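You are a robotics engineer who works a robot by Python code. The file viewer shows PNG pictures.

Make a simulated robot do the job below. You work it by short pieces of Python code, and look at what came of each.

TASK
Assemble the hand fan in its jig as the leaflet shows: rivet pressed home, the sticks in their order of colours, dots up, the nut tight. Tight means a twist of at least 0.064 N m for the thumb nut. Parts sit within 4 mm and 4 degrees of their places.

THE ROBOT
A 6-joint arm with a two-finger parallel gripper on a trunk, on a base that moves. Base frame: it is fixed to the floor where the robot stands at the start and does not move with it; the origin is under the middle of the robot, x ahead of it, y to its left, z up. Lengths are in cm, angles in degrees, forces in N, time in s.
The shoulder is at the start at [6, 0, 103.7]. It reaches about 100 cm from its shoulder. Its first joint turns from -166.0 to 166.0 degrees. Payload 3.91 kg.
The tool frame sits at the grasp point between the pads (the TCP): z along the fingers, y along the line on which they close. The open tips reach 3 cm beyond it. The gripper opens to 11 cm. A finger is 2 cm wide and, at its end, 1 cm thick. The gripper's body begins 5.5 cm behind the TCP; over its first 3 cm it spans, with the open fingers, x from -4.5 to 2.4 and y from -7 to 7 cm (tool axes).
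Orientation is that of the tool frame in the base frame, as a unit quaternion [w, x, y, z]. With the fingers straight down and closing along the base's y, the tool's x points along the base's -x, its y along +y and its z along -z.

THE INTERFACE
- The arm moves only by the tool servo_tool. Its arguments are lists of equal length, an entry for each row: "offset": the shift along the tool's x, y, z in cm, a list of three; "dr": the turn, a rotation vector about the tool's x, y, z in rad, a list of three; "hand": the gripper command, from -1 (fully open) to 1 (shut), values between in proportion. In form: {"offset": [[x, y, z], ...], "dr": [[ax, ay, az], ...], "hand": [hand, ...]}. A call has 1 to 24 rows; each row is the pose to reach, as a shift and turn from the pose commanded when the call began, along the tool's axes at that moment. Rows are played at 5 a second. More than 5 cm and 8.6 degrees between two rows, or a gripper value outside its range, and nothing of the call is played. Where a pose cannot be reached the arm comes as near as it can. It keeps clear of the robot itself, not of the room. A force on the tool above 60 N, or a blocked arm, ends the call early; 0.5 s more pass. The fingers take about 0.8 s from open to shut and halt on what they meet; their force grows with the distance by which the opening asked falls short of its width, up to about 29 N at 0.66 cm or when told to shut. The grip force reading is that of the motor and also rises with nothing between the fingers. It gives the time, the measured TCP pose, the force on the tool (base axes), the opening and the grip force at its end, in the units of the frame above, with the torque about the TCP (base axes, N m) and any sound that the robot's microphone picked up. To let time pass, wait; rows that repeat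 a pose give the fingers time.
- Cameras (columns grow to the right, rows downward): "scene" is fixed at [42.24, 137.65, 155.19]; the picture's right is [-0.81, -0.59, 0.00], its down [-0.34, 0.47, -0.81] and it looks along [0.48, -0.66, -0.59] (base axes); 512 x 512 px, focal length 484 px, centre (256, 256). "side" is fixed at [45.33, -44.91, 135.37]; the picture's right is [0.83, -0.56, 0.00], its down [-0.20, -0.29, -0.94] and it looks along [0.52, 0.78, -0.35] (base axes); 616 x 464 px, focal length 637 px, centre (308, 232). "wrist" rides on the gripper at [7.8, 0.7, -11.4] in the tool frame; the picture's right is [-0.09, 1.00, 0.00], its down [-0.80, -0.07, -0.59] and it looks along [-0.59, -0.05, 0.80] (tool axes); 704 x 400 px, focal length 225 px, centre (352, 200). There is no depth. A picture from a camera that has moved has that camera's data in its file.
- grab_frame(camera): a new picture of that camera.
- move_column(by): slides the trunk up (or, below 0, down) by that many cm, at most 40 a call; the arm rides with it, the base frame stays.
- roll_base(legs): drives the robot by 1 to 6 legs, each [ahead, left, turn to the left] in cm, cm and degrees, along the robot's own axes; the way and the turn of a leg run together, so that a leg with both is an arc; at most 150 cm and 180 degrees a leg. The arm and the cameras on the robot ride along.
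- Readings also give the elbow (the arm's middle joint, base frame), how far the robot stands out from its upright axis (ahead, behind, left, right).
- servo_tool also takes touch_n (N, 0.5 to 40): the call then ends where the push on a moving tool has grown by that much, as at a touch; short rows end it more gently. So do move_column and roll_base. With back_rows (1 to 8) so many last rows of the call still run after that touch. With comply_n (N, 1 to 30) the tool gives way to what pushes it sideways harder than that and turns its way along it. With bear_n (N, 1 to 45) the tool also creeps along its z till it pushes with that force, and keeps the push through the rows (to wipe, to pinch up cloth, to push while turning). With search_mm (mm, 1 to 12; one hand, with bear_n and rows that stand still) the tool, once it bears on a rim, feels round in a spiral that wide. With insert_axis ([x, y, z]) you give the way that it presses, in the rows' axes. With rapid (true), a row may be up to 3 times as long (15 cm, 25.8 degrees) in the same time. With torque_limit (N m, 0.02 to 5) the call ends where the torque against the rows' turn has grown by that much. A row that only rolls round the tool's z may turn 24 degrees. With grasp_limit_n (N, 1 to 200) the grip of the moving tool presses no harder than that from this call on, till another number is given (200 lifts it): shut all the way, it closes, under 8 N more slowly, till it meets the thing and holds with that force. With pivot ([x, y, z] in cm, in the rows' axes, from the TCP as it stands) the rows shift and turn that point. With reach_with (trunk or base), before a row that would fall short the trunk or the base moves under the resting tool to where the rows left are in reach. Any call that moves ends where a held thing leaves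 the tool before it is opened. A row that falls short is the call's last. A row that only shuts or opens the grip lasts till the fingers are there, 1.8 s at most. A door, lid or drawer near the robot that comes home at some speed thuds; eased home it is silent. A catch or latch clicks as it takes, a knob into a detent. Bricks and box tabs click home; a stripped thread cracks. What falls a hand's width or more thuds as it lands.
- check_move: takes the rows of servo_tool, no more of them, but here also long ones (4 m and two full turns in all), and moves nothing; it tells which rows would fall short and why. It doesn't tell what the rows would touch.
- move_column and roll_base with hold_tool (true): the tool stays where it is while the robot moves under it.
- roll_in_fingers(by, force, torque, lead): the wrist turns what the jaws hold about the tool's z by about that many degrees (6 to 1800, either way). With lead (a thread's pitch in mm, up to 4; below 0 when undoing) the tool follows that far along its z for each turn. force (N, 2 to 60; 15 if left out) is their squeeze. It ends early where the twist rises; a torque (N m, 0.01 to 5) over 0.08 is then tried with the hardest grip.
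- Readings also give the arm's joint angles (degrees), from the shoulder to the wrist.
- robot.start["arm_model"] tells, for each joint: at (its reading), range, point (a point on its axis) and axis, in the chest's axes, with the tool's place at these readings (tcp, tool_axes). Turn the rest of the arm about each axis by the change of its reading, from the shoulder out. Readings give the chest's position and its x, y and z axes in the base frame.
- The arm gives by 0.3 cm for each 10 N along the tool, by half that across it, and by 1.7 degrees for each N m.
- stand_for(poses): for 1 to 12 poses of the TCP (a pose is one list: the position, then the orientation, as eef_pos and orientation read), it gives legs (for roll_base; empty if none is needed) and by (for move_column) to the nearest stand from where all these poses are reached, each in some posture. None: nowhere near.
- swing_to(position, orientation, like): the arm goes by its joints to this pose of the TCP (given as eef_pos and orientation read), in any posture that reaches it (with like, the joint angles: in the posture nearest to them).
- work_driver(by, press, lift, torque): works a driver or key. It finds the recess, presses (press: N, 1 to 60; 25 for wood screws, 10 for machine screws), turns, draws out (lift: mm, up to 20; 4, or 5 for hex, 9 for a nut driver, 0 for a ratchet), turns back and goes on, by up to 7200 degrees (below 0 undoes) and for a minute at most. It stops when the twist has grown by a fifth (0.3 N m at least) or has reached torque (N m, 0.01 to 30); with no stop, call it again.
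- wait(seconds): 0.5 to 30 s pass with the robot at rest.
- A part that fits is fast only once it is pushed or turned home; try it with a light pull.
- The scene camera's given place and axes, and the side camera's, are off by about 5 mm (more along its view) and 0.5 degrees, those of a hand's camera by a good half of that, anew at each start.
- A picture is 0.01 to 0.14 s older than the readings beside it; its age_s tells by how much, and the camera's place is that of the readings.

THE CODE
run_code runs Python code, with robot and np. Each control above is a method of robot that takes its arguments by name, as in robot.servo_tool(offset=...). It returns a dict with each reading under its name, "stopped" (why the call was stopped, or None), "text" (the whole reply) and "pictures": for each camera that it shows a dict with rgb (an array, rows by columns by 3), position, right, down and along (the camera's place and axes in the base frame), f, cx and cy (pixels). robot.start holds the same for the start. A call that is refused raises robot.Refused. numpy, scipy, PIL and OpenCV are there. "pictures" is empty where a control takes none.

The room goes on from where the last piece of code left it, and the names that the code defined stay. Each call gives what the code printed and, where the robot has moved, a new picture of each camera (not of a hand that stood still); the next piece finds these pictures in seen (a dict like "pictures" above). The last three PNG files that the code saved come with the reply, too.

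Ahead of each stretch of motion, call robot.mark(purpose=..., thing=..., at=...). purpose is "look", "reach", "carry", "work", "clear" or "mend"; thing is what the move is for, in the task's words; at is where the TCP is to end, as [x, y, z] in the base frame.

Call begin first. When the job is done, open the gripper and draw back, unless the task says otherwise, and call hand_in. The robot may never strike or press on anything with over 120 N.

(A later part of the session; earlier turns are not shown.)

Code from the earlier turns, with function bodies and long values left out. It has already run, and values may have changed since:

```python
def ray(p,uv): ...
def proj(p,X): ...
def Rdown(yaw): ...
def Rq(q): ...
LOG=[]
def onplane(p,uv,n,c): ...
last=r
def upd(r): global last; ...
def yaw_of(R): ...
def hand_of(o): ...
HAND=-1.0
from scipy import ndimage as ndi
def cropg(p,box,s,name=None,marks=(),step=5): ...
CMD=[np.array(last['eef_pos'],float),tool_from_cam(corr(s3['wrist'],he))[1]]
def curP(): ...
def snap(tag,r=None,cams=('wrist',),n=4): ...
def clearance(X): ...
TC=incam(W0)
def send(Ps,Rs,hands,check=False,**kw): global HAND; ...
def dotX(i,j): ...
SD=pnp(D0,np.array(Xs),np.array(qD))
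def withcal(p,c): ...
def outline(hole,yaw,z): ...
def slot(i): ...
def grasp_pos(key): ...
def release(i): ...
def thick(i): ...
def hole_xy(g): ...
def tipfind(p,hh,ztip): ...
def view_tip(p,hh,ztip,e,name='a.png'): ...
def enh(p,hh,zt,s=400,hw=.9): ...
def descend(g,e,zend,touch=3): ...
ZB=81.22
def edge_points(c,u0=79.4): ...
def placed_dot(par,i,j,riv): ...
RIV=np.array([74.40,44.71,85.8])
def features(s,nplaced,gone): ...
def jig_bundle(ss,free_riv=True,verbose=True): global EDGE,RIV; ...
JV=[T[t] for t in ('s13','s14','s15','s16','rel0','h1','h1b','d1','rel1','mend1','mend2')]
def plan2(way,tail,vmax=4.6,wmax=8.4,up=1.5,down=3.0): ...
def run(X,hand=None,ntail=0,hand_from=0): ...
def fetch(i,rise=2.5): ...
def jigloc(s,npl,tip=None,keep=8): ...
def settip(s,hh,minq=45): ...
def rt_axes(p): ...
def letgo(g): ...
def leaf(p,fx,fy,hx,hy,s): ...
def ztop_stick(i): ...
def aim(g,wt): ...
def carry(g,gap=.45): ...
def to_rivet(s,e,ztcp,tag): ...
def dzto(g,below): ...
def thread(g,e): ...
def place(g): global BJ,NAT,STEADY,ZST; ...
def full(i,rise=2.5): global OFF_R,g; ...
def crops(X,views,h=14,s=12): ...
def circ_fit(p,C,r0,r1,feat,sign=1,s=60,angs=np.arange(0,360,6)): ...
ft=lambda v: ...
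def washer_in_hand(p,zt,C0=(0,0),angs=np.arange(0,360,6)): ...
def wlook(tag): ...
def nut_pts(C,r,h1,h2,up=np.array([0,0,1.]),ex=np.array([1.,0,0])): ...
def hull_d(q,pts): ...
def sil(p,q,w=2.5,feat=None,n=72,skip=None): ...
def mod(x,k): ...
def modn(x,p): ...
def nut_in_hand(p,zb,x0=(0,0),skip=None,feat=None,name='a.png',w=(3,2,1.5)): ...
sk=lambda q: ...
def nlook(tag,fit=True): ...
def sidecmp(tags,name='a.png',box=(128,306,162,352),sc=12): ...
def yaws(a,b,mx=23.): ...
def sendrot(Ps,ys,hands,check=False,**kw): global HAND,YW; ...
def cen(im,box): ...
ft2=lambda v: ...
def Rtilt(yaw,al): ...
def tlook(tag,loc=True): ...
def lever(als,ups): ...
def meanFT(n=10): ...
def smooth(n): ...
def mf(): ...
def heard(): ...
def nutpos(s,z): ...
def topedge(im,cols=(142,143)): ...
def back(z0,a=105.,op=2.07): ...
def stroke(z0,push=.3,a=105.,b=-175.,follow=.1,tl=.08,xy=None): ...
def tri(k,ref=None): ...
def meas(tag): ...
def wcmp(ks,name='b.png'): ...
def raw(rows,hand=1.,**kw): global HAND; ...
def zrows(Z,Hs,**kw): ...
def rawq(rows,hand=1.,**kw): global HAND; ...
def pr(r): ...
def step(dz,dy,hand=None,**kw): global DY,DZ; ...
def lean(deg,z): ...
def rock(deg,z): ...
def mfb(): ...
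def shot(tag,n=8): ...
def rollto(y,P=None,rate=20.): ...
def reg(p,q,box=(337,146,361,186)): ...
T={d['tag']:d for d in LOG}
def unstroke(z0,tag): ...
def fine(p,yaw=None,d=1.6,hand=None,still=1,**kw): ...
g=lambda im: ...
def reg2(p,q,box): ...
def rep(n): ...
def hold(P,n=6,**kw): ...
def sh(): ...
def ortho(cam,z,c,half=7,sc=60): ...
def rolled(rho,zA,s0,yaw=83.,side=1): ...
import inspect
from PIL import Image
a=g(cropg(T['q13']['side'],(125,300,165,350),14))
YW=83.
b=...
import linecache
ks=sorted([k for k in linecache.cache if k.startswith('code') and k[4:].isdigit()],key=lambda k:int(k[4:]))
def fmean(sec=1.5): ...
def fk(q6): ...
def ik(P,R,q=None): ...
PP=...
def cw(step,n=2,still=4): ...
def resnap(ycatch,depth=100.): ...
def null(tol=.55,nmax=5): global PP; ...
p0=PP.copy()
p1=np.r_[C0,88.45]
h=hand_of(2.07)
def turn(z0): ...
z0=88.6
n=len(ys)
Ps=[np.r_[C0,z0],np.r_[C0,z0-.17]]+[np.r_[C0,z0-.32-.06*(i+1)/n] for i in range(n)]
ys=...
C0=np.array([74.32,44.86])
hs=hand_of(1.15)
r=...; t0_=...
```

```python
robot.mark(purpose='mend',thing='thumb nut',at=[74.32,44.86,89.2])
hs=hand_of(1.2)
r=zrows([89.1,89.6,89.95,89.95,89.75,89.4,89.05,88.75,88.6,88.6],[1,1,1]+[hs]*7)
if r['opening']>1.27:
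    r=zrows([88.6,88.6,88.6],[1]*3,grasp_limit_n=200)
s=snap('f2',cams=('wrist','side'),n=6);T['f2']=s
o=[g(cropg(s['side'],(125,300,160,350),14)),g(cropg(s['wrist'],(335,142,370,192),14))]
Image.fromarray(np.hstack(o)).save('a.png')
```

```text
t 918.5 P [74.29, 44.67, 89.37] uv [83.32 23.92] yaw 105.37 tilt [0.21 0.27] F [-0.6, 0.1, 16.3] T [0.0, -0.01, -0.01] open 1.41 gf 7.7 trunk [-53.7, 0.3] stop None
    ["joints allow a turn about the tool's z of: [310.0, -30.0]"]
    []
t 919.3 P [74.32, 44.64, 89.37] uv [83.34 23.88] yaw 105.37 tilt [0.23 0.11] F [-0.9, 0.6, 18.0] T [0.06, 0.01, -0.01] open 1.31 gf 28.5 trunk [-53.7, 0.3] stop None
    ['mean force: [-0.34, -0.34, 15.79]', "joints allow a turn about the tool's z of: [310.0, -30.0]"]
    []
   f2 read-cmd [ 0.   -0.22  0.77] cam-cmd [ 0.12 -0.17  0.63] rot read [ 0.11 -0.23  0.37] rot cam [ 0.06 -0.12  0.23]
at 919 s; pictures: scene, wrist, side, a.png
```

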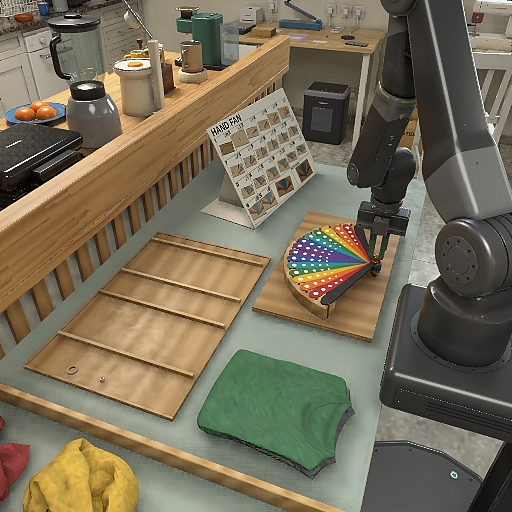

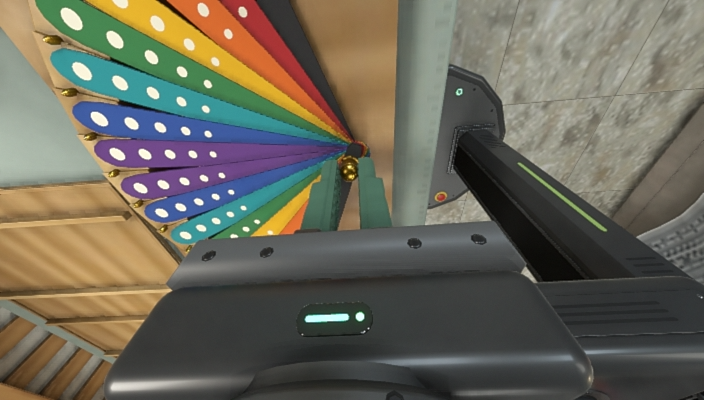

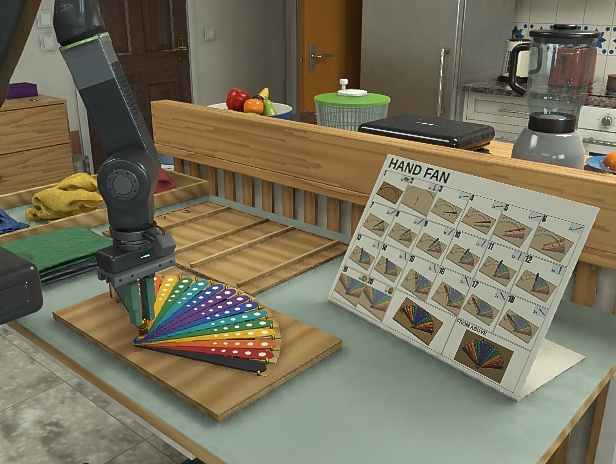

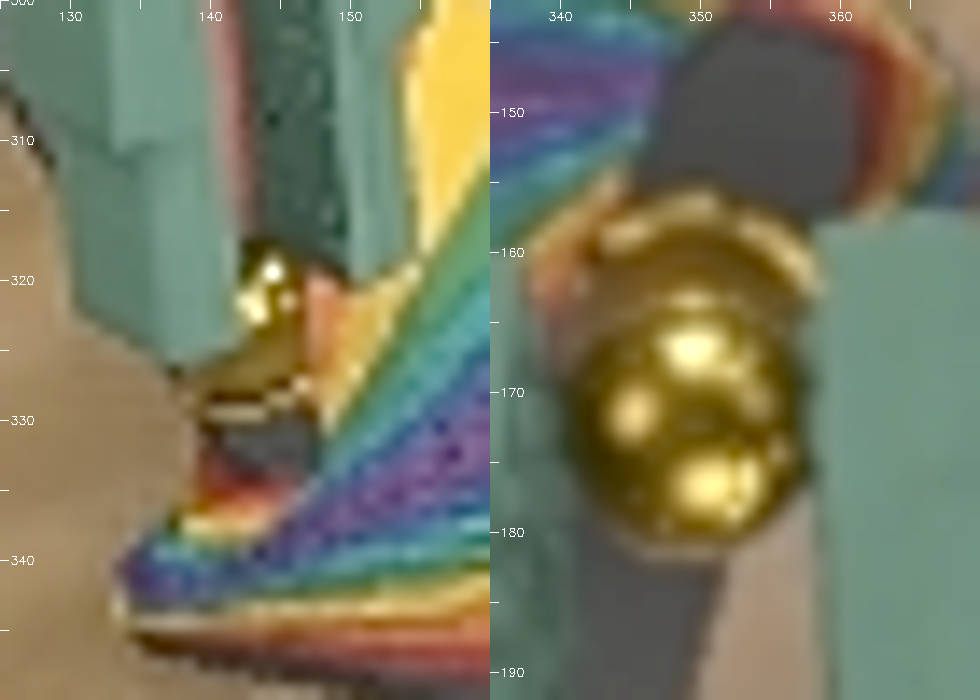

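```python
robot.mark(purpose='work',thing='thumb nut',at=[74.32,44.86,89.2])
r=zrows([88.42,88.25,88.25],[1]*3)
if 1.1<r['opening']<1.42 and r['force'][2]>19:
    t0_=last['time_s'];y0=yaw_of(Rq(last['orientation']))
    r=raw([(0,3*(i+1)) for i in range(14)],torque_limit=.082);print(last['time_s']-t0_,r['stopped'],heard(),'turned',y0-yaw_of(Rq(last['orientation'])))
```

```text
t 920.0 P [74.31, 44.66, 89.36] uv [83.34 23.91] yaw 105.37 tilt [0.32 0.04] F [-0.3, -0.3, 22.5] T [0.02, 0.01, 0.01] open 1.31 gf 28.6 trunk [-53.7, 0.3] stop None
    ["joints allow a turn about the tool's z of: [310.0, -30.0]"]
    []
t 922.1 P [74.31, 44.65, 89.39] uv [83.33 23.9 ] yaw 91.94 tilt [ 0.24 -0.08] F [0.6, -0.3, 2.6] T [0.03, 0.0, 0.04] open 1.31 gf 29.0 trunk [-53.7, 0.3] stop stopped in row 6: the torque grew by the amount asked; the commanded pose is now the measured one
    ["joints allow a turn about the tool's z of: [290.0, -50.0]", 'stopped in row 6: the torque grew by the amount asked; the commanded pose is now the measured one']
2.1000000000000227 stopped in row 6: the torque grew by the amount asked; the commanded pose is now the measured one [] turned 13.421318830981008
at 922 s; pictures: scene, wrist, side
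```

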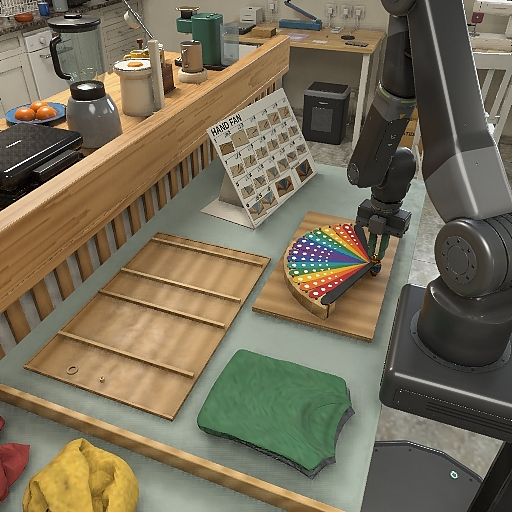

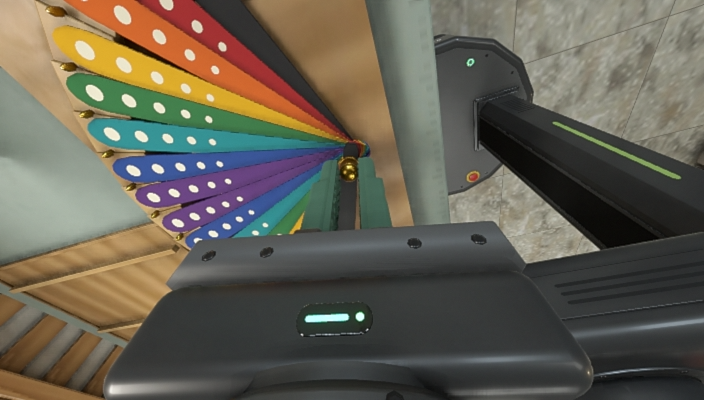

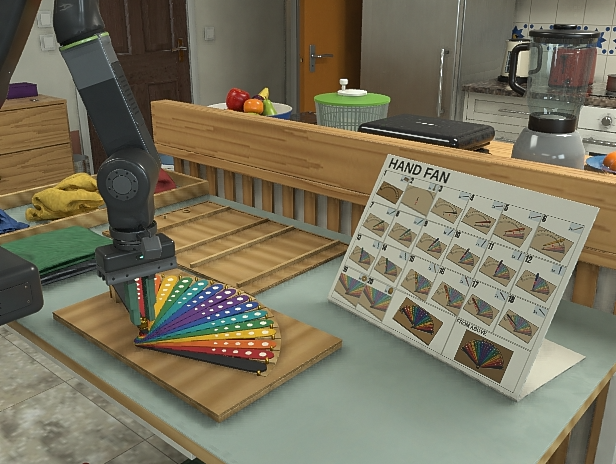

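```python
robot.mark(purpose='work',thing='thumb nut',at=[74.31,44.75,89.3])
r=raw([(.4,0),(.8,0),(1.05,0),(1.05,0)])
if 1.1<r['opening']<1.42 and r['force'][2]>19:
    t0_=last['time_s'];y0=yaw_of(Rq(last['orientation']))
    r=raw([(0,1.5*(i+1)) for i in range(12)],torque_limit=.085);print(last['time_s']-t0_,r['stopped'],heard(),'turned',y0-yaw_of(Rq(last['orientation'])))
```

```text
t 923.0 P [74.2, 44.66, 89.24] uv [83.23 23.93] yaw 92.19 tilt [ 0.57 -0.23] F [0.4, -0.6, 27.5] T [0.04, -0.03, -0.04] open 1.31 gf 29.4 trunk [-53.7, 0.3] stop None
    ["joints allow a turn about the tool's z of: [290.0, -50.0]"]
t 927.4 P [74.25, 44.62, 89.17] uv [83.27 23.88] yaw 74.31 tilt [ 0.46 -0.23] F [-1.2, 0.6, 32.1] T [0.04, 0.02, 0.04] open 1.3 gf 29.4 trunk [-53.7, 0.3] stop None
    ["joints allow a turn about the tool's z of: [280.0, -60.0]"]
4.399999999999977 None [] turned 17.875799149199338
at 927 s; pictures: scene, wrist, side
```

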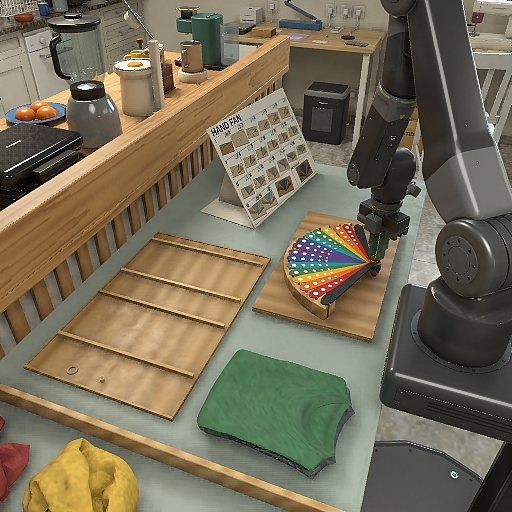

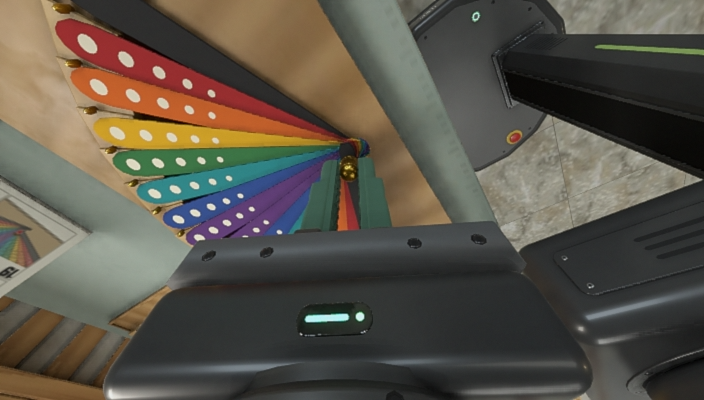

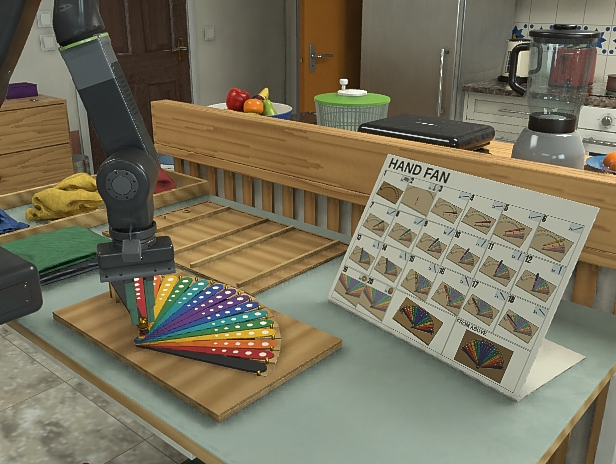

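```python
tz=[]
for i in range(8):
    r=robot.wait(seconds=.5);upd(r);tz.append(r['ft_torque']);print(r['force'],r['ft_torque'])
print(np.mean(tz,0))
s=snap('f3',cams=('wrist','side'),n=12);T['f3']=s;jigloc(s,16);JV.pop()
o=[g(cropg(s['side'],(125,300,160,350),16)),g(cropg(s['wrist'],(335,142,370,192),16))]
Image.fromarray(np.hstack(o)).save('a.png')
```

```text
[-0.6, 0.1, 29.6] [0.0, -0.01, 0.0]
[-0.1, -0.2, 29.1] [0.03, -0.05, 0.0]
[-0.8, -0.1, 29.5] [0.01, -0.03, 0.02]
[0.1, -0.4, 33.9] [0.04, -0.02, 0.01]
[-1.0, 0.6, 39.9] [0.07, 0.09, -0.02]
[0.5, -0.2, 23.8] [0.04, -0.06, -0.01]
[-0.1, -0.3, 25.3] [0.0, -0.05, -0.03]
[-0.2, 0.1, 23.7] [0.01, -0.05, 0.0]
[ 0.025 -0.022 -0.004]
   f3 read-cmd [-0.09 -0.24  0.92] cam-cmd [ 0.05 -0.22  0.88] rot read [ -0.08  -0.67 -31.1 ] rot cam [ -0.14  -0.72 -31.12]
   jig f3 n 0 22 38 true-cmd [-0.01 -0.28  0.83] rot [ -0.19  -0.46 -31.08] rivet in tool [-0.069  0.032  3.377]
at 932 s; pictures: scene, wrist, side, a.png
```

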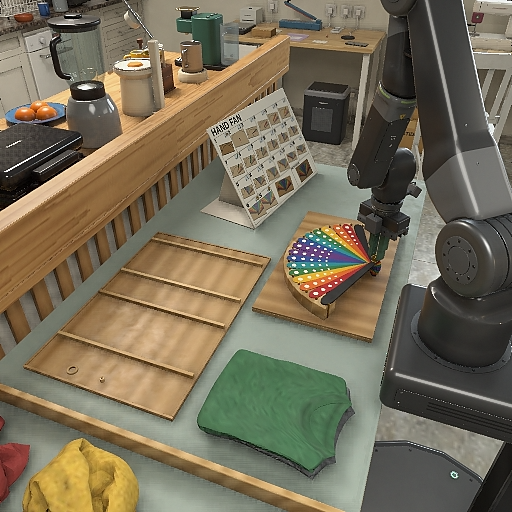

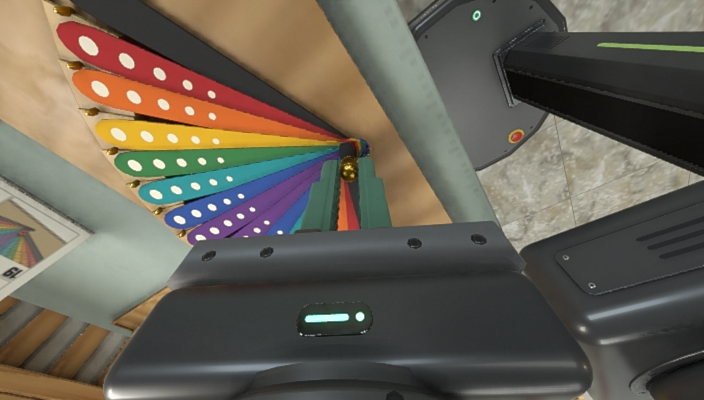

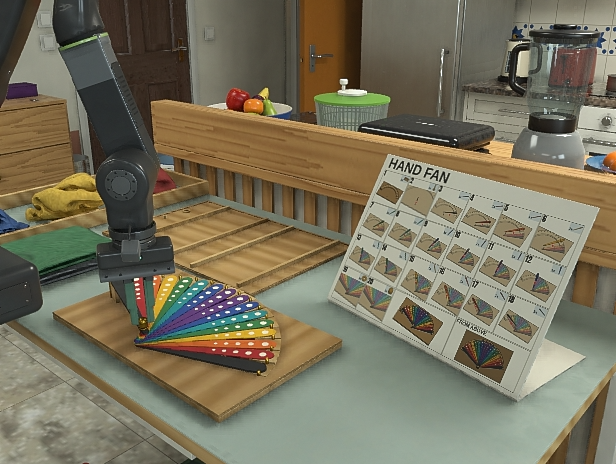

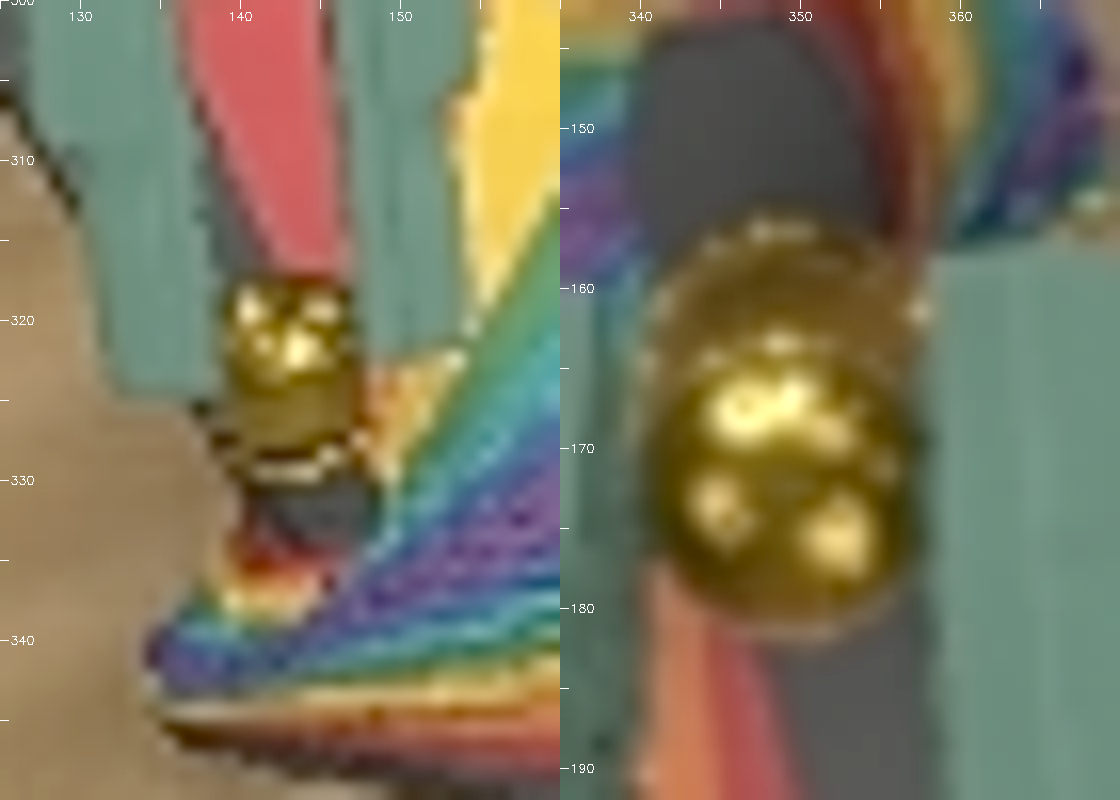

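```python
robot.mark(purpose='work',thing='thumb nut',at=[74.3,44.75,89.2])
t0_=last['time_s'];y0=yaw_of(Rq(last['orientation']))
r=raw([(0,3)]+[(0,3+6*(i+1)) for i in range(13)],torque_limit=.095);print(last['time_s']-t0_,r['stopped'],heard(),'turned',y0-yaw_of(Rq(last['orientation'])))
```

```text
t 932.9 P [74.35, 44.6, 89.4] uv [83.36 23.84] yaw 68.40 tilt [0.22 0.29] F [-1.1, 1.2, 5.5] T [0.02, -0.01, 0.0] open 1.31 gf 28.9 trunk [-53.7, 0.3] stop stopped in row 3: the torque grew by the amount asked; the commanded pose is now the measured one
    ["joints allow a turn about the tool's z of: [270.0, -70.0]", 'stopped in row 3: the torque grew by the amount asked; the commanded pose is now the measured one']
1.0 stopped in row 3: the torque grew by the amount asked; the commanded pose is now the measured one [] turned 5.50226429825608
at 933 s; pictures: scene, wrist, side
```

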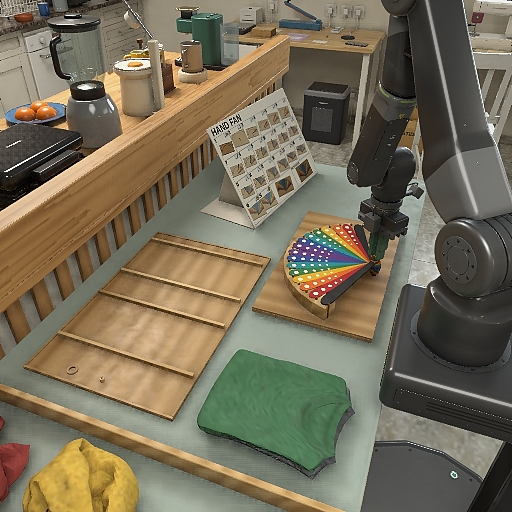

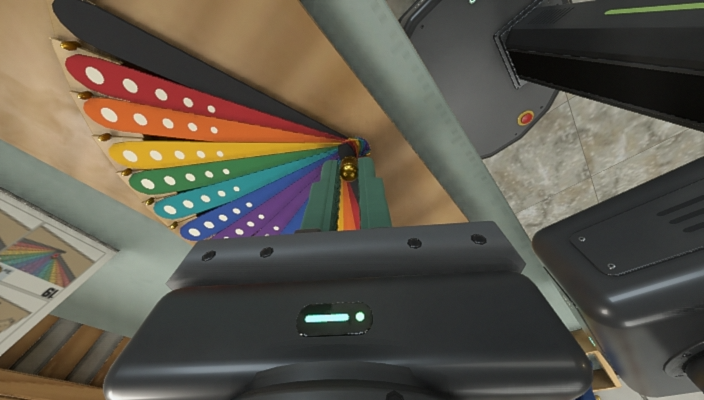

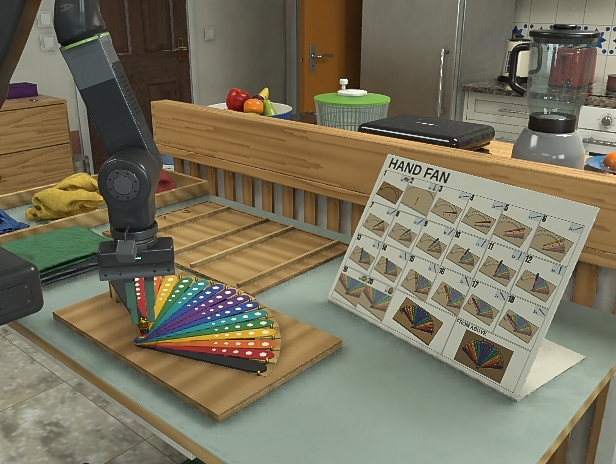

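```python
CMD[0]=np.array(last['eef_pos'],float);CMD[1]=Rq(last['orientation']);YW=yaw_of(CMD[1])
robot.mark(purpose='clear',thing='thumb nut',at=[74.32,44.8,89.5])
h=hand_of(2.6);p=np.array([74.33,44.74,89.4])
r=send([p,p,p+[0,0,.1]],[CMD[1]]*3,[1,h,h]);pr(r)
s=snap('f4',cams=('wrist','side'),n=12);T['f4']=s;jigloc(s,16);JV.pop()
print(nutpos(s,s['riv_tool'][2]+.58),topedge(s['side']['rgb']))
o=[g(cropg(s['side'],(125,300,160,350),16,marks=proj(SD,[RIV,RIV+[0,0,.8],np.r_[RIV[:2],ZB]]))),g(cropg(s['wrist'],(330,137,370,187),16,marks=[proj(TC,s['riv_tool'])]))]
Image.fromarray(np.hstack(o)).save('a.png')
```

```text
934.3 68.4 [74.41, 44.82, 89.39] [-0.2, 0.2, -0.2] [-0.01, -0.02, -0.01] 2.6 0.1 [] 
   f4 read-cmd [ 0.08  0.08 -0.11] cam-cmd [ 0.23  0.12 -0.31] rot read [0. 0. 0.] rot cam [-0.17  0.08 -0.26]
   jig f4 n 0 24 35 true-cmd [ 0.13 -0.07 -0.36] rot [-0.13  0.17 -0.15] rivet in tool [0.086 0.12  3.435]
(array([0.038, 0.09 ]), np.float64(0.5725162107501092), 29) [316.29 316.47]
at 934 s; pictures: scene, wrist, side, a.png
```

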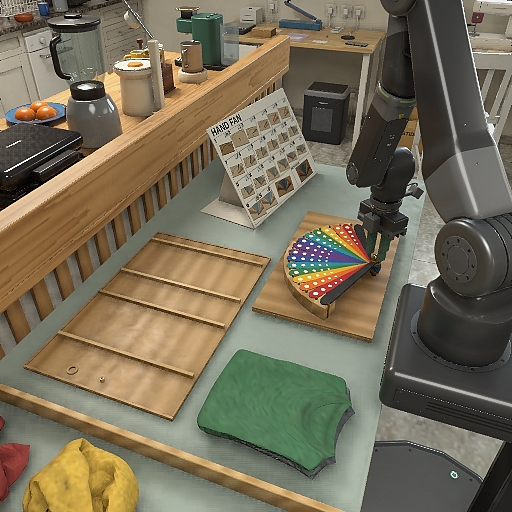

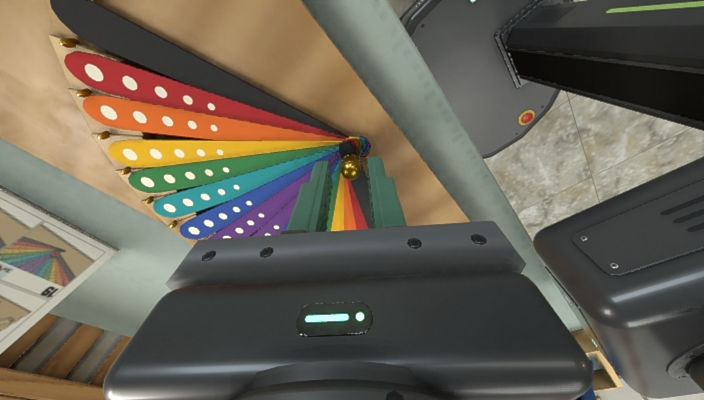

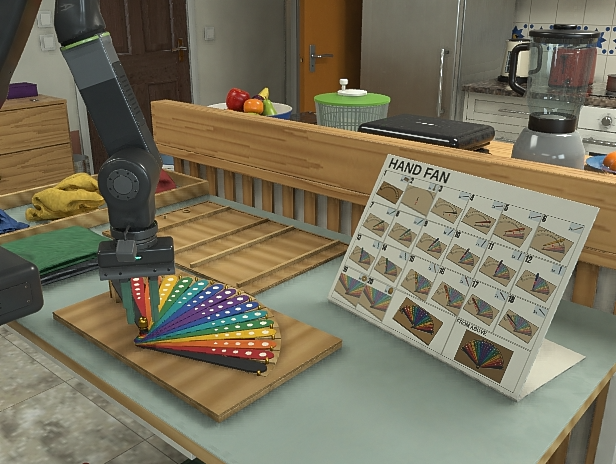

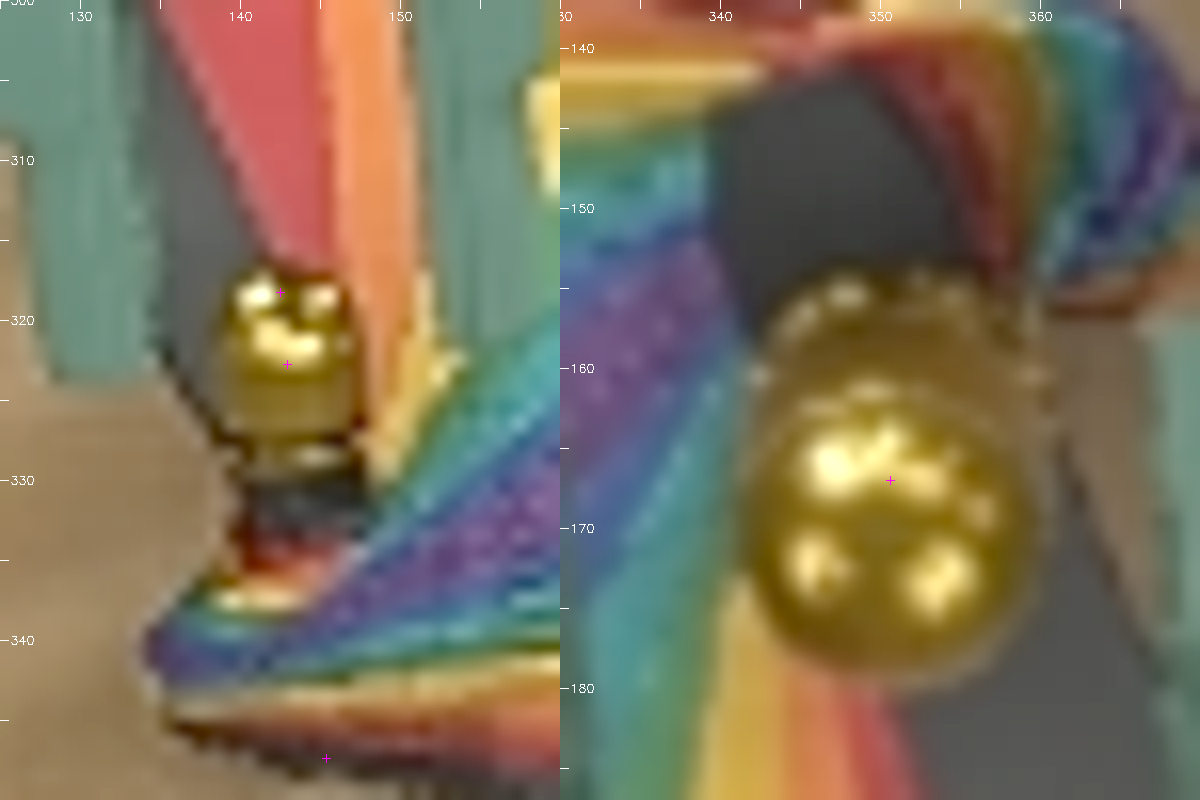

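```python
D0={}
for d in LOG[:30]: D0.setdefault(d['tag'],d)
o=[]
for k in ['s14','s16','rel0','h1']:
    d=D0[k];print(k,d['r']['eef_pos'],d['r']['force'],d['r']['opening'],[l for l in d['r']['text'].split('\n') if 'heard' in l],list(d.keys()))
    o.append(g(cropg(d['wrist'],(318,120,382,200),6.5)))
Image.fromarray(np.hstack(o)).save('a.png')
for d in LOG[8:18]: print(d['tag'],d['r']['time_s'],d['r']['eef_pos'],d['r']['force'],d['r']['opening'],[l for l in d['r']['text'].split('\n') if 'heard' in l])
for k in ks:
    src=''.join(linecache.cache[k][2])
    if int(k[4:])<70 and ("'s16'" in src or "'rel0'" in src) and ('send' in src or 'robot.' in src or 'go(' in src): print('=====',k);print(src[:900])
sd=[d for d in LOG[:24] if 'side' in d];print([d['tag'] for d in sd])
if sd: Image.fromarray(np.hstack([g(cropg(d['side'],(125,310,165,360),10)) for d in sd[-4:]])).save('b.png')
```

```text
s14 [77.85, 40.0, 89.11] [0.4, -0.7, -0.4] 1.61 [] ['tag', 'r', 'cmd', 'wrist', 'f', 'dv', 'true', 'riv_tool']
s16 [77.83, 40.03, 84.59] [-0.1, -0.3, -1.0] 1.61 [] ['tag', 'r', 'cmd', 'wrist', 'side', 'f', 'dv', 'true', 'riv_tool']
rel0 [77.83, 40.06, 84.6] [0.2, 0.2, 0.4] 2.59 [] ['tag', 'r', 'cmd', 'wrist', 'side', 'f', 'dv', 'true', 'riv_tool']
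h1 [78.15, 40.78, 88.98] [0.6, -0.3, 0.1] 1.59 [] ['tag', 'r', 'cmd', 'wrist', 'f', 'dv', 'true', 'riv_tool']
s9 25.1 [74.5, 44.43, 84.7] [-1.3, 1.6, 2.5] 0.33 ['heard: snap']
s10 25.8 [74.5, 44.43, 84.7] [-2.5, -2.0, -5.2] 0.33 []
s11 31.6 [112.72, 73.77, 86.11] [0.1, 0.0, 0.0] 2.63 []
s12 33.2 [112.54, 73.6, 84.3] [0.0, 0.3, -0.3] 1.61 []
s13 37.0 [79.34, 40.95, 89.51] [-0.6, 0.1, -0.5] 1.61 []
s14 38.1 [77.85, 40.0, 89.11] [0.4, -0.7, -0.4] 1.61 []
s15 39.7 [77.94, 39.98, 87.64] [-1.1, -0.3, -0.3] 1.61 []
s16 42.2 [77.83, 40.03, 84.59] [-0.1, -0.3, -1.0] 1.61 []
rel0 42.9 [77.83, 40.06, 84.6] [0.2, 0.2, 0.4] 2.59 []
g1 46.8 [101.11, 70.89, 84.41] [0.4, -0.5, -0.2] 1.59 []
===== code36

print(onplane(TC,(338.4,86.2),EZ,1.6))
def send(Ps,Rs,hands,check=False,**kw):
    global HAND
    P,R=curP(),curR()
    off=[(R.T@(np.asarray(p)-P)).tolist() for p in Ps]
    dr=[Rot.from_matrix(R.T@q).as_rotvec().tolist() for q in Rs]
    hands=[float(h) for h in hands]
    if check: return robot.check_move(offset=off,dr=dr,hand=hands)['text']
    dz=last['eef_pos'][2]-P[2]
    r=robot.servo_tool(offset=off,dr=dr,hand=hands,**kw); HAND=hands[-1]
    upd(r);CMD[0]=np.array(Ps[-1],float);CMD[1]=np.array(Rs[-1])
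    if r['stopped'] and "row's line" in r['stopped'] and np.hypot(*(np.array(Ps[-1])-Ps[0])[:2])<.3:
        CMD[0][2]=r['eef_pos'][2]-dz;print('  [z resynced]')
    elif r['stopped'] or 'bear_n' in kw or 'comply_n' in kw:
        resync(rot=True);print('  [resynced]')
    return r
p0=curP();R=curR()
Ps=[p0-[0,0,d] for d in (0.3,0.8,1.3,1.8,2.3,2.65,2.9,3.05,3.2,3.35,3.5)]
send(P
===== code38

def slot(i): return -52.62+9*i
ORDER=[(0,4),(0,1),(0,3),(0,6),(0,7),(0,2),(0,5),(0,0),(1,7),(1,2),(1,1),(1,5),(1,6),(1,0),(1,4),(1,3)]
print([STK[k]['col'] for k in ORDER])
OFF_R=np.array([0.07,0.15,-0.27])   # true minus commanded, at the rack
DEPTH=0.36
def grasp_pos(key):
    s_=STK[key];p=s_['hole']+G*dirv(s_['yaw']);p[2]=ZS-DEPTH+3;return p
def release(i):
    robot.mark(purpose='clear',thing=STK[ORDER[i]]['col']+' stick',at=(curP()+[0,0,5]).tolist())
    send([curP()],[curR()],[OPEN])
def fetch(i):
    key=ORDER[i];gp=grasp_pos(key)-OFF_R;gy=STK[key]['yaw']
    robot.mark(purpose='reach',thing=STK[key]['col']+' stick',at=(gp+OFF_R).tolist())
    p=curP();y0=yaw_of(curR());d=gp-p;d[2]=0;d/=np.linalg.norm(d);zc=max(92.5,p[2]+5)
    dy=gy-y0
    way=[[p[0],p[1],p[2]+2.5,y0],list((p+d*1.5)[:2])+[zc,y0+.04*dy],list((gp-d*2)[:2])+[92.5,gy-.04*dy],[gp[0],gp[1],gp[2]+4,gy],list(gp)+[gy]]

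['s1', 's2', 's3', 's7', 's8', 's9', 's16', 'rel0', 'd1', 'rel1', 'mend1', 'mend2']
at 934 s; pictures: a.png, b.png
```

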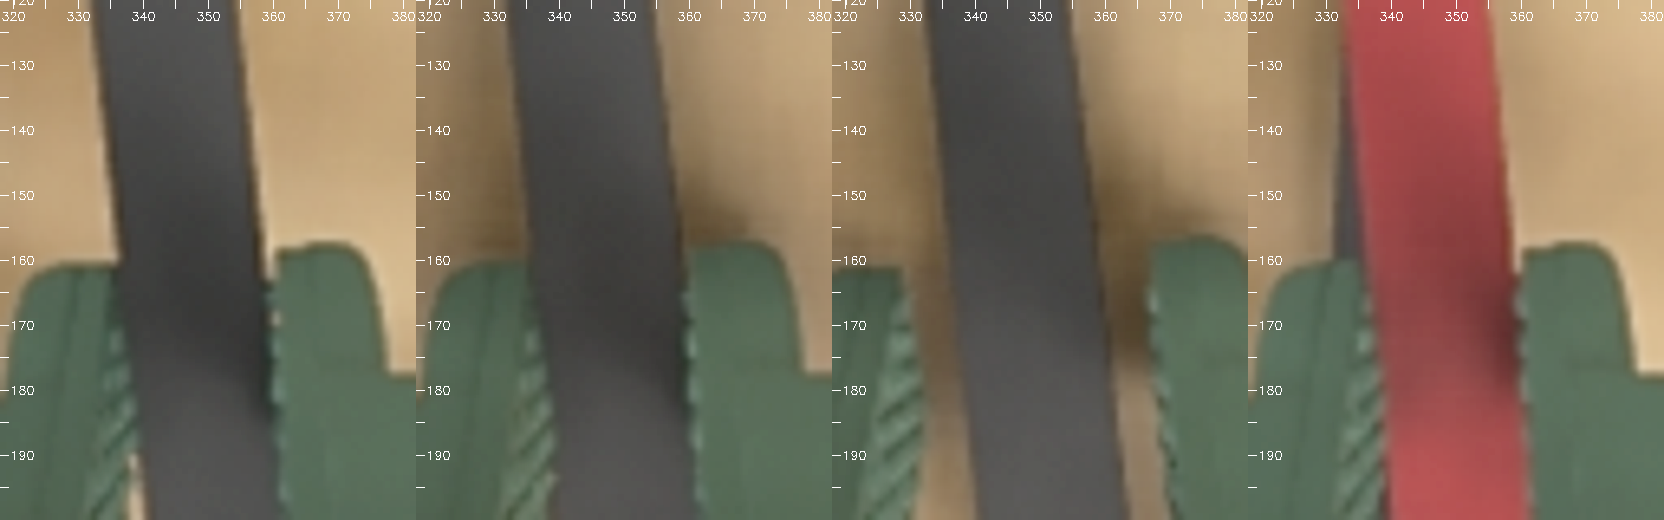

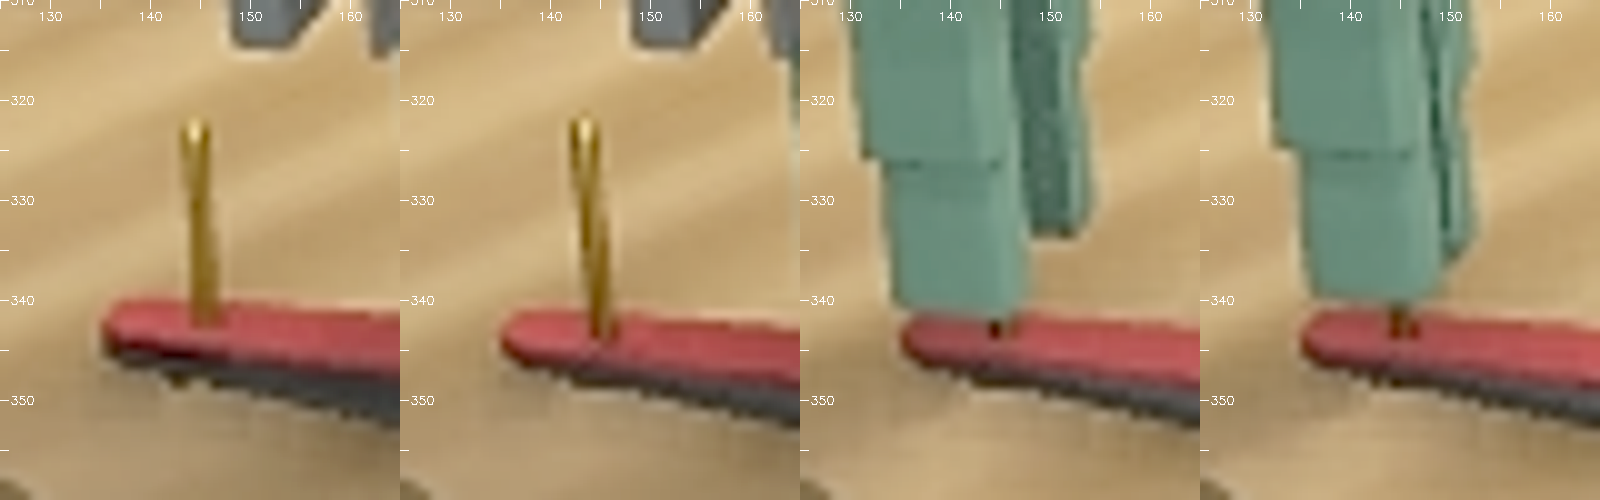

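```python
p=curP();tg=np.array([69.5,44.0,102.0])
robot.mark(purpose='clear',thing='hand fan',at=tg.tolist())
way=[[p[0],p[1],p[2]+3,YW],[p[0]-.5,p[1],p[2]+6.5,YW-12],list(tg)+[15.]]
X=plan2(way,[.8,.4],vmax=2.5,up=1.5,down=3)
Rs=[Rdown(y) for y in X[:,3]];hs=[HAND if i<2 else hand_of(6.) for i in range(len(X))]
print(X.round(1));t=send(X[:,:3],Rs,hs,check=True);print(t)
if t.startswith('every'):
    r=send(X[:,:3],Rs,hs);YW=15.;pr(r)
    s=snap('end',cams=('wrist','side','scene'),n=12);T['end']=s
    Image.fromarray(s['wrist']['rgb']).resize((1408,800),Image.BICUBIC).save('a.png')
    Image.fromarray(s['side']['rgb']).crop((90,260,300,400)).resize((1260,840),Image.BICUBIC).save('b.png')
```

```text
[[ 74.3  44.7  90.2  68.4]
 [ 74.3  44.7  92.   67.7]
 [ 74.1  44.7  94.4  61.9]
 [ 73.5  44.7  96.1  53.8]
 [ 72.7  44.5  97.5  45.8]
 [ 71.9  44.4  98.7  37.7]
 [ 71.   44.3  99.9  29.7]
 [ 70.4  44.2 100.8  23.4]
 [ 69.9  44.1 101.4  19. ]
 [ 69.6  44.  101.8  16.3]
 [ 69.5  44.  102.   15. ]]
every row is in reach
936.8 14.8 [69.59, 44.18, 101.78] [0.1, 0.3, -0.4] [0.0, 0.02, 0.01] 6.01 0.0 [] 
   end read-cmd [ 0.09  0.18 -0.22] cam-cmd [ 0.13 -0.03 -0.37] rot read [-0.24  0.08 -0.18] rot cam [-0.31  0.17 -0.23]
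at 937 s; pictures: scene, wrist, side, a.png, b.png
```

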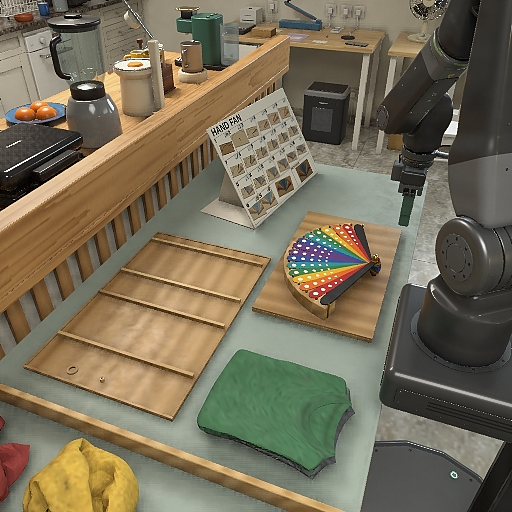

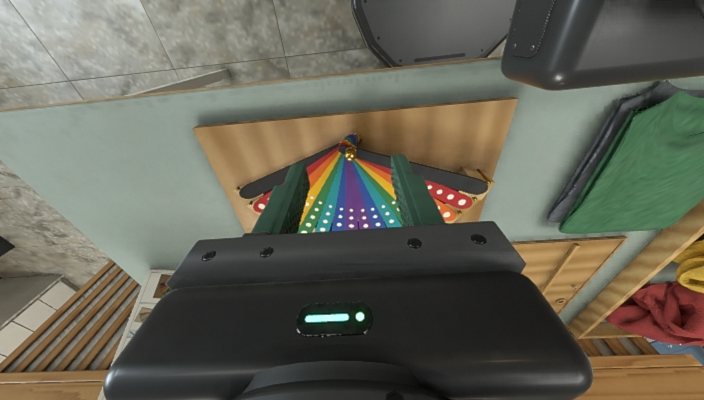

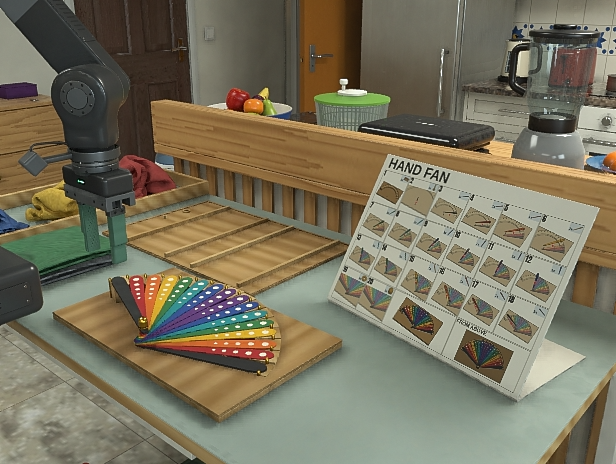

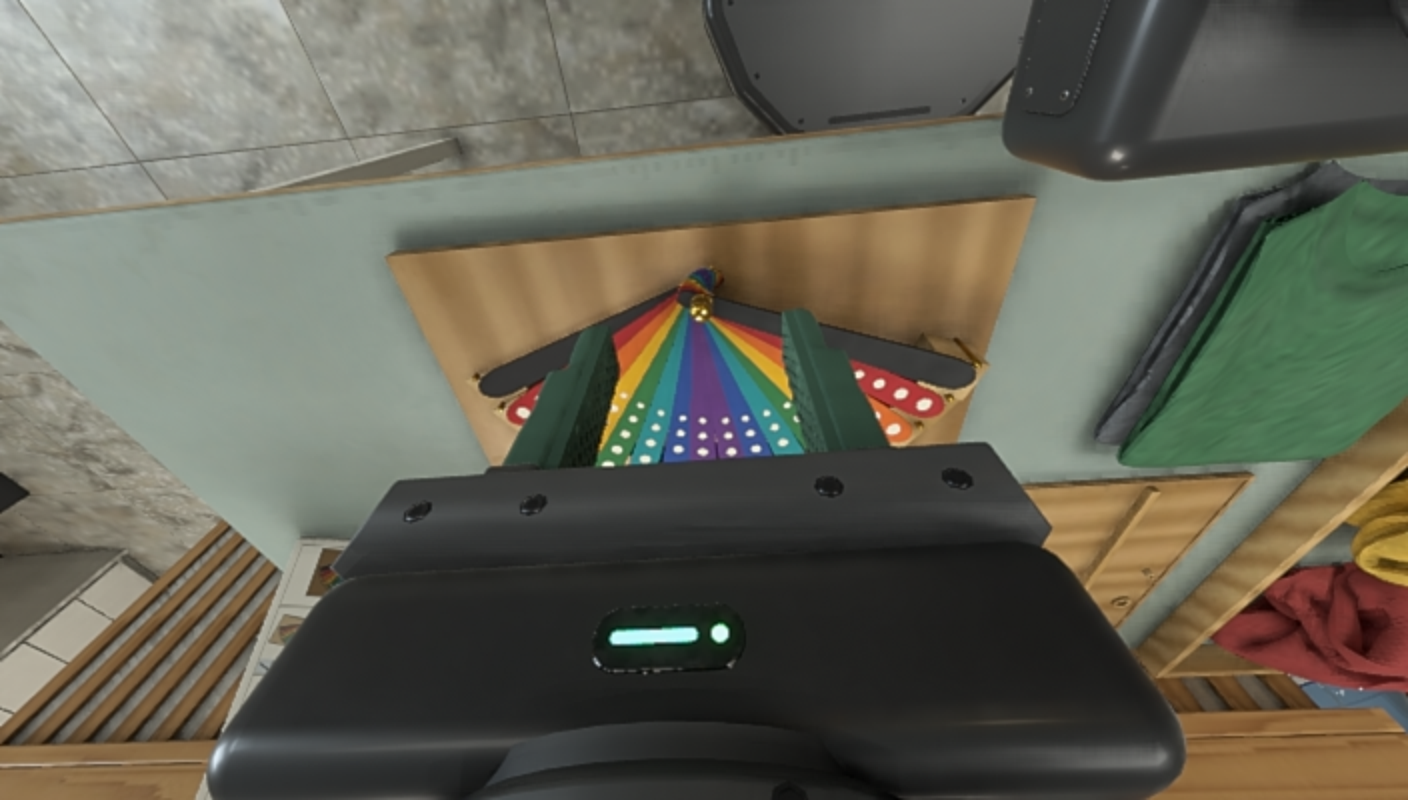

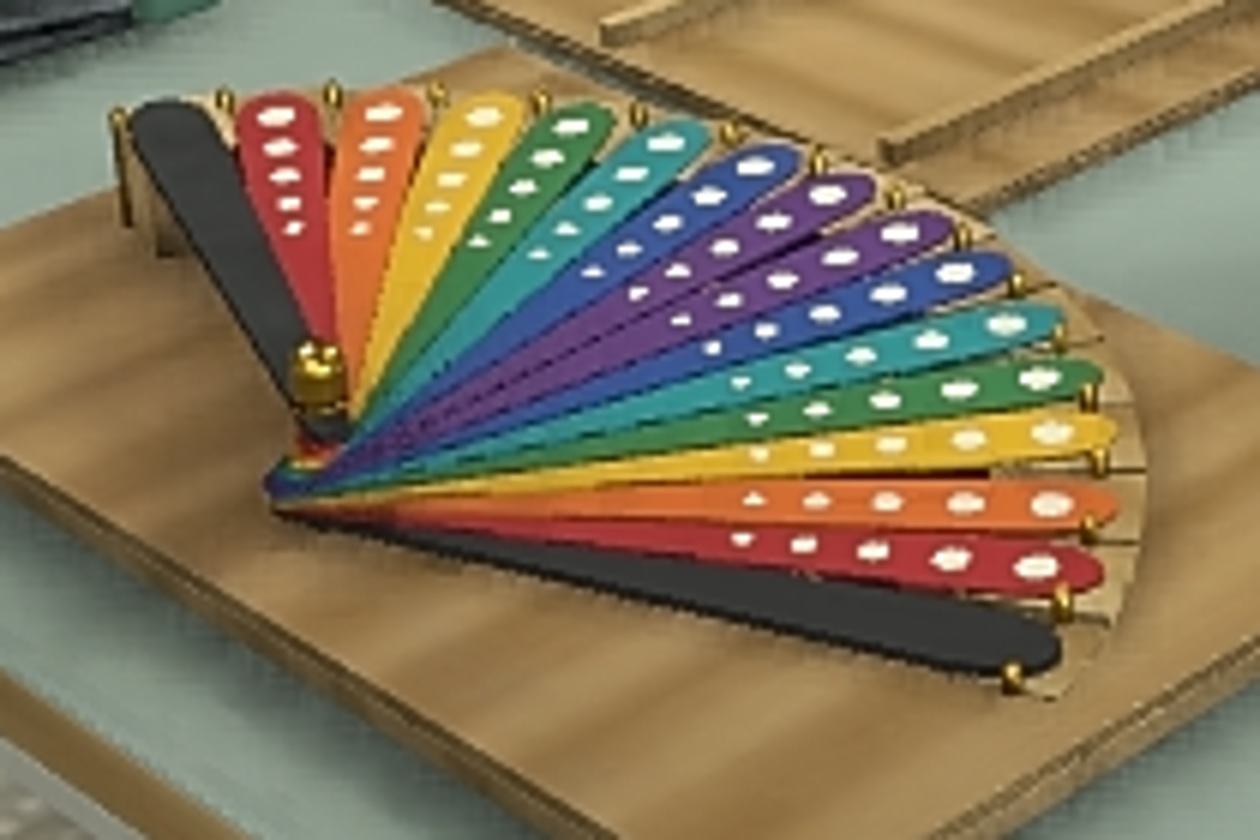

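```python
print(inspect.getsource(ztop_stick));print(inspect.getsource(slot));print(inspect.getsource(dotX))
im=s['side']['rgb'].astype(float)
w=(im.min(2)>175)&(im.max(2)-im.min(2)<60)
w[:270]=0;w[380:]=0;w[:,:100]=0;w[:,290:]=0
lab,n=ndi.label(w);wt=np.clip(im.min(2)-120,0,None)
cs=np.array(ndi.center_of_mass(wt,lab,range(1,n+1)))[:,::-1]+.5;ar=ndi.sum(w,lab,range(1,n+1))
for i in range(1,15):
    z=ZB+(i+1)*(84.7-ZB)/16;out=[]
    for c,a in zip(cs,ar):
        X=onplane(SD,c,np.array([0,0,1.]),z) if False else None
        d=ray(SD,c);o=np.array(SD['position']);X=o+d*(z-o[2])/d[2];v=X[:2]-RIV[:2]
        az=np.degrees(np.arctan2(v[1],v[0]));rr=np.hypot(*v)
        if abs(az-slot(i))<4.4 and rr>11.5 and a>=2: out.append((round(rr,1),round(az-slot(i),1)))
    print(i,round(slot(i),1),sorted(out))
jigloc(s,16);JV.pop()
a=g(cropg(s['side'],(128,308,160,352),16,marks=proj(SD,[RIV,RIV+[0,0,.8]])));b=g(cropg(s['wrist'],(334,126,366,170),16,marks=[proj(TC,s['riv_tool'])]))
Image.fromarray(np.hstack([a,b])).save('a.png')
Image.fromarray(np.vstack([np.array(Image.fromarray(s['side']['rgb']).crop((385,290,525,400)).resize((1120,880),Image.BICUBIC))])).save('b.png')
```

```text
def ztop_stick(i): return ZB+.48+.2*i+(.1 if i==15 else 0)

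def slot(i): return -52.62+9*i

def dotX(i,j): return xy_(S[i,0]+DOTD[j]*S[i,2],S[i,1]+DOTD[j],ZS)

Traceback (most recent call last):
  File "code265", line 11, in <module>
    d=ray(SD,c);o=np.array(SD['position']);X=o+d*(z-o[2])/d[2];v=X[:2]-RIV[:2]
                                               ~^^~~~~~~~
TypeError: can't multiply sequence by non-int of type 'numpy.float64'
at 937 s; pictures: none, as the robot has not moved
```

```python
from scipy.optimize import least_squares
def back_(c,z): return least_squares(lambda x:np.ravel(proj(SD,[np.r_[x,z]]))-c,RIV[:2]+[8,0]).x
for i in range(1,15):
    z=ztop_stick(i);out=[]
    for c,a in zip(cs,ar):
        v=back_(c,z)-RIV[:2];az=np.degrees(np.arctan2(v[1],v[0]));rr=np.hypot(*v)
        if abs(az-slot(i))<4.4 and rr>11.5 and a>=2: out.append((float(round(rr,1)),float(round(az-slot(i),1))))
    print(i,round(slot(i),1),sorted(out))
jigloc(s,16);JV.pop()
a=g(cropg(s['side'],(128,308,160,352),16,marks=proj(SD,[RIV,RIV+[0,0,.8]])));b=g(cropg(s['wrist'],(334,126,366,170),16,marks=[proj(TC,s['riv_tool'])]))
Image.fromarray(np.hstack([a,b])).save('a.png')
Image.fromarray(s['side']['rgb']).crop((385,290,525,400)).resize((1120,880),Image.BICUBIC).save('b.png')
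```

```text
1 -43.6 [(13.2, 0.6), (15.1, 0.5), (17.2, 0.3), (19.5, 0.4)]
2 -34.6 [(13.2, -0.1), (15.0, -0.4), (17.1, -0.4), (19.4, -0.3)]
3 -25.6 [(17.1, 0.8), (19.5, 1.2)]
4 -16.6 [(11.6, 1.0), (13.3, 0.5), (15.2, 0.2), (17.3, 0.4), (19.6, 0.2)]
5 -7.6 [(11.7, 1.0), (13.3, 0.4), (15.2, 0.7), (17.3, 0.3), (19.6, 0.3)]
6 1.4 [(11.6, 1.1), (13.3, 1.4), (15.3, 1.2), (17.4, 0.9), (19.7, 1.0)]
7 10.4 [(11.6, 0.4), (13.4, 0.6), (15.2, 0.2), (17.4, 0.3), (19.6, 0.3)]
8 19.4 [(11.7, 1.1), (13.4, 1.3), (15.4, 1.2), (17.4, 1.1), (19.8, 1.0)]
9 28.4 [(11.6, 0.5), (13.4, 0.5), (15.4, 0.6), (17.4, 0.3), (19.7, 0.3)]
10 37.4 [(11.7, 0.4), (13.4, 0.6), (15.3, 0.5), (17.5, 0.6), (19.8, 0.6)]
11 46.4 [(11.6, 0.6), (13.4, 0.7), (15.4, 0.8), (17.6, 0.7), (19.9, 0.7)]
12 55.4 [(19.9, -0.2)]
13 64.4 [(13.6, -0.1), (15.4, -0.1), (17.6, -0.1), (19.9, -0.0)]
14 73.4 [(11.8, 0.2), (13.5, 0.2), (15.4, 0.3), (17.6, 0.4), (20.0, 0.1)]
   jig end n 0 42 32 true-cmd [ 0.33  0.01 -0.71] rot [-0.34  0.13 -0.15] rivet in tool [-4.561 -0.46  15.572]
at 937 s; pictures: a.png, b.png
```

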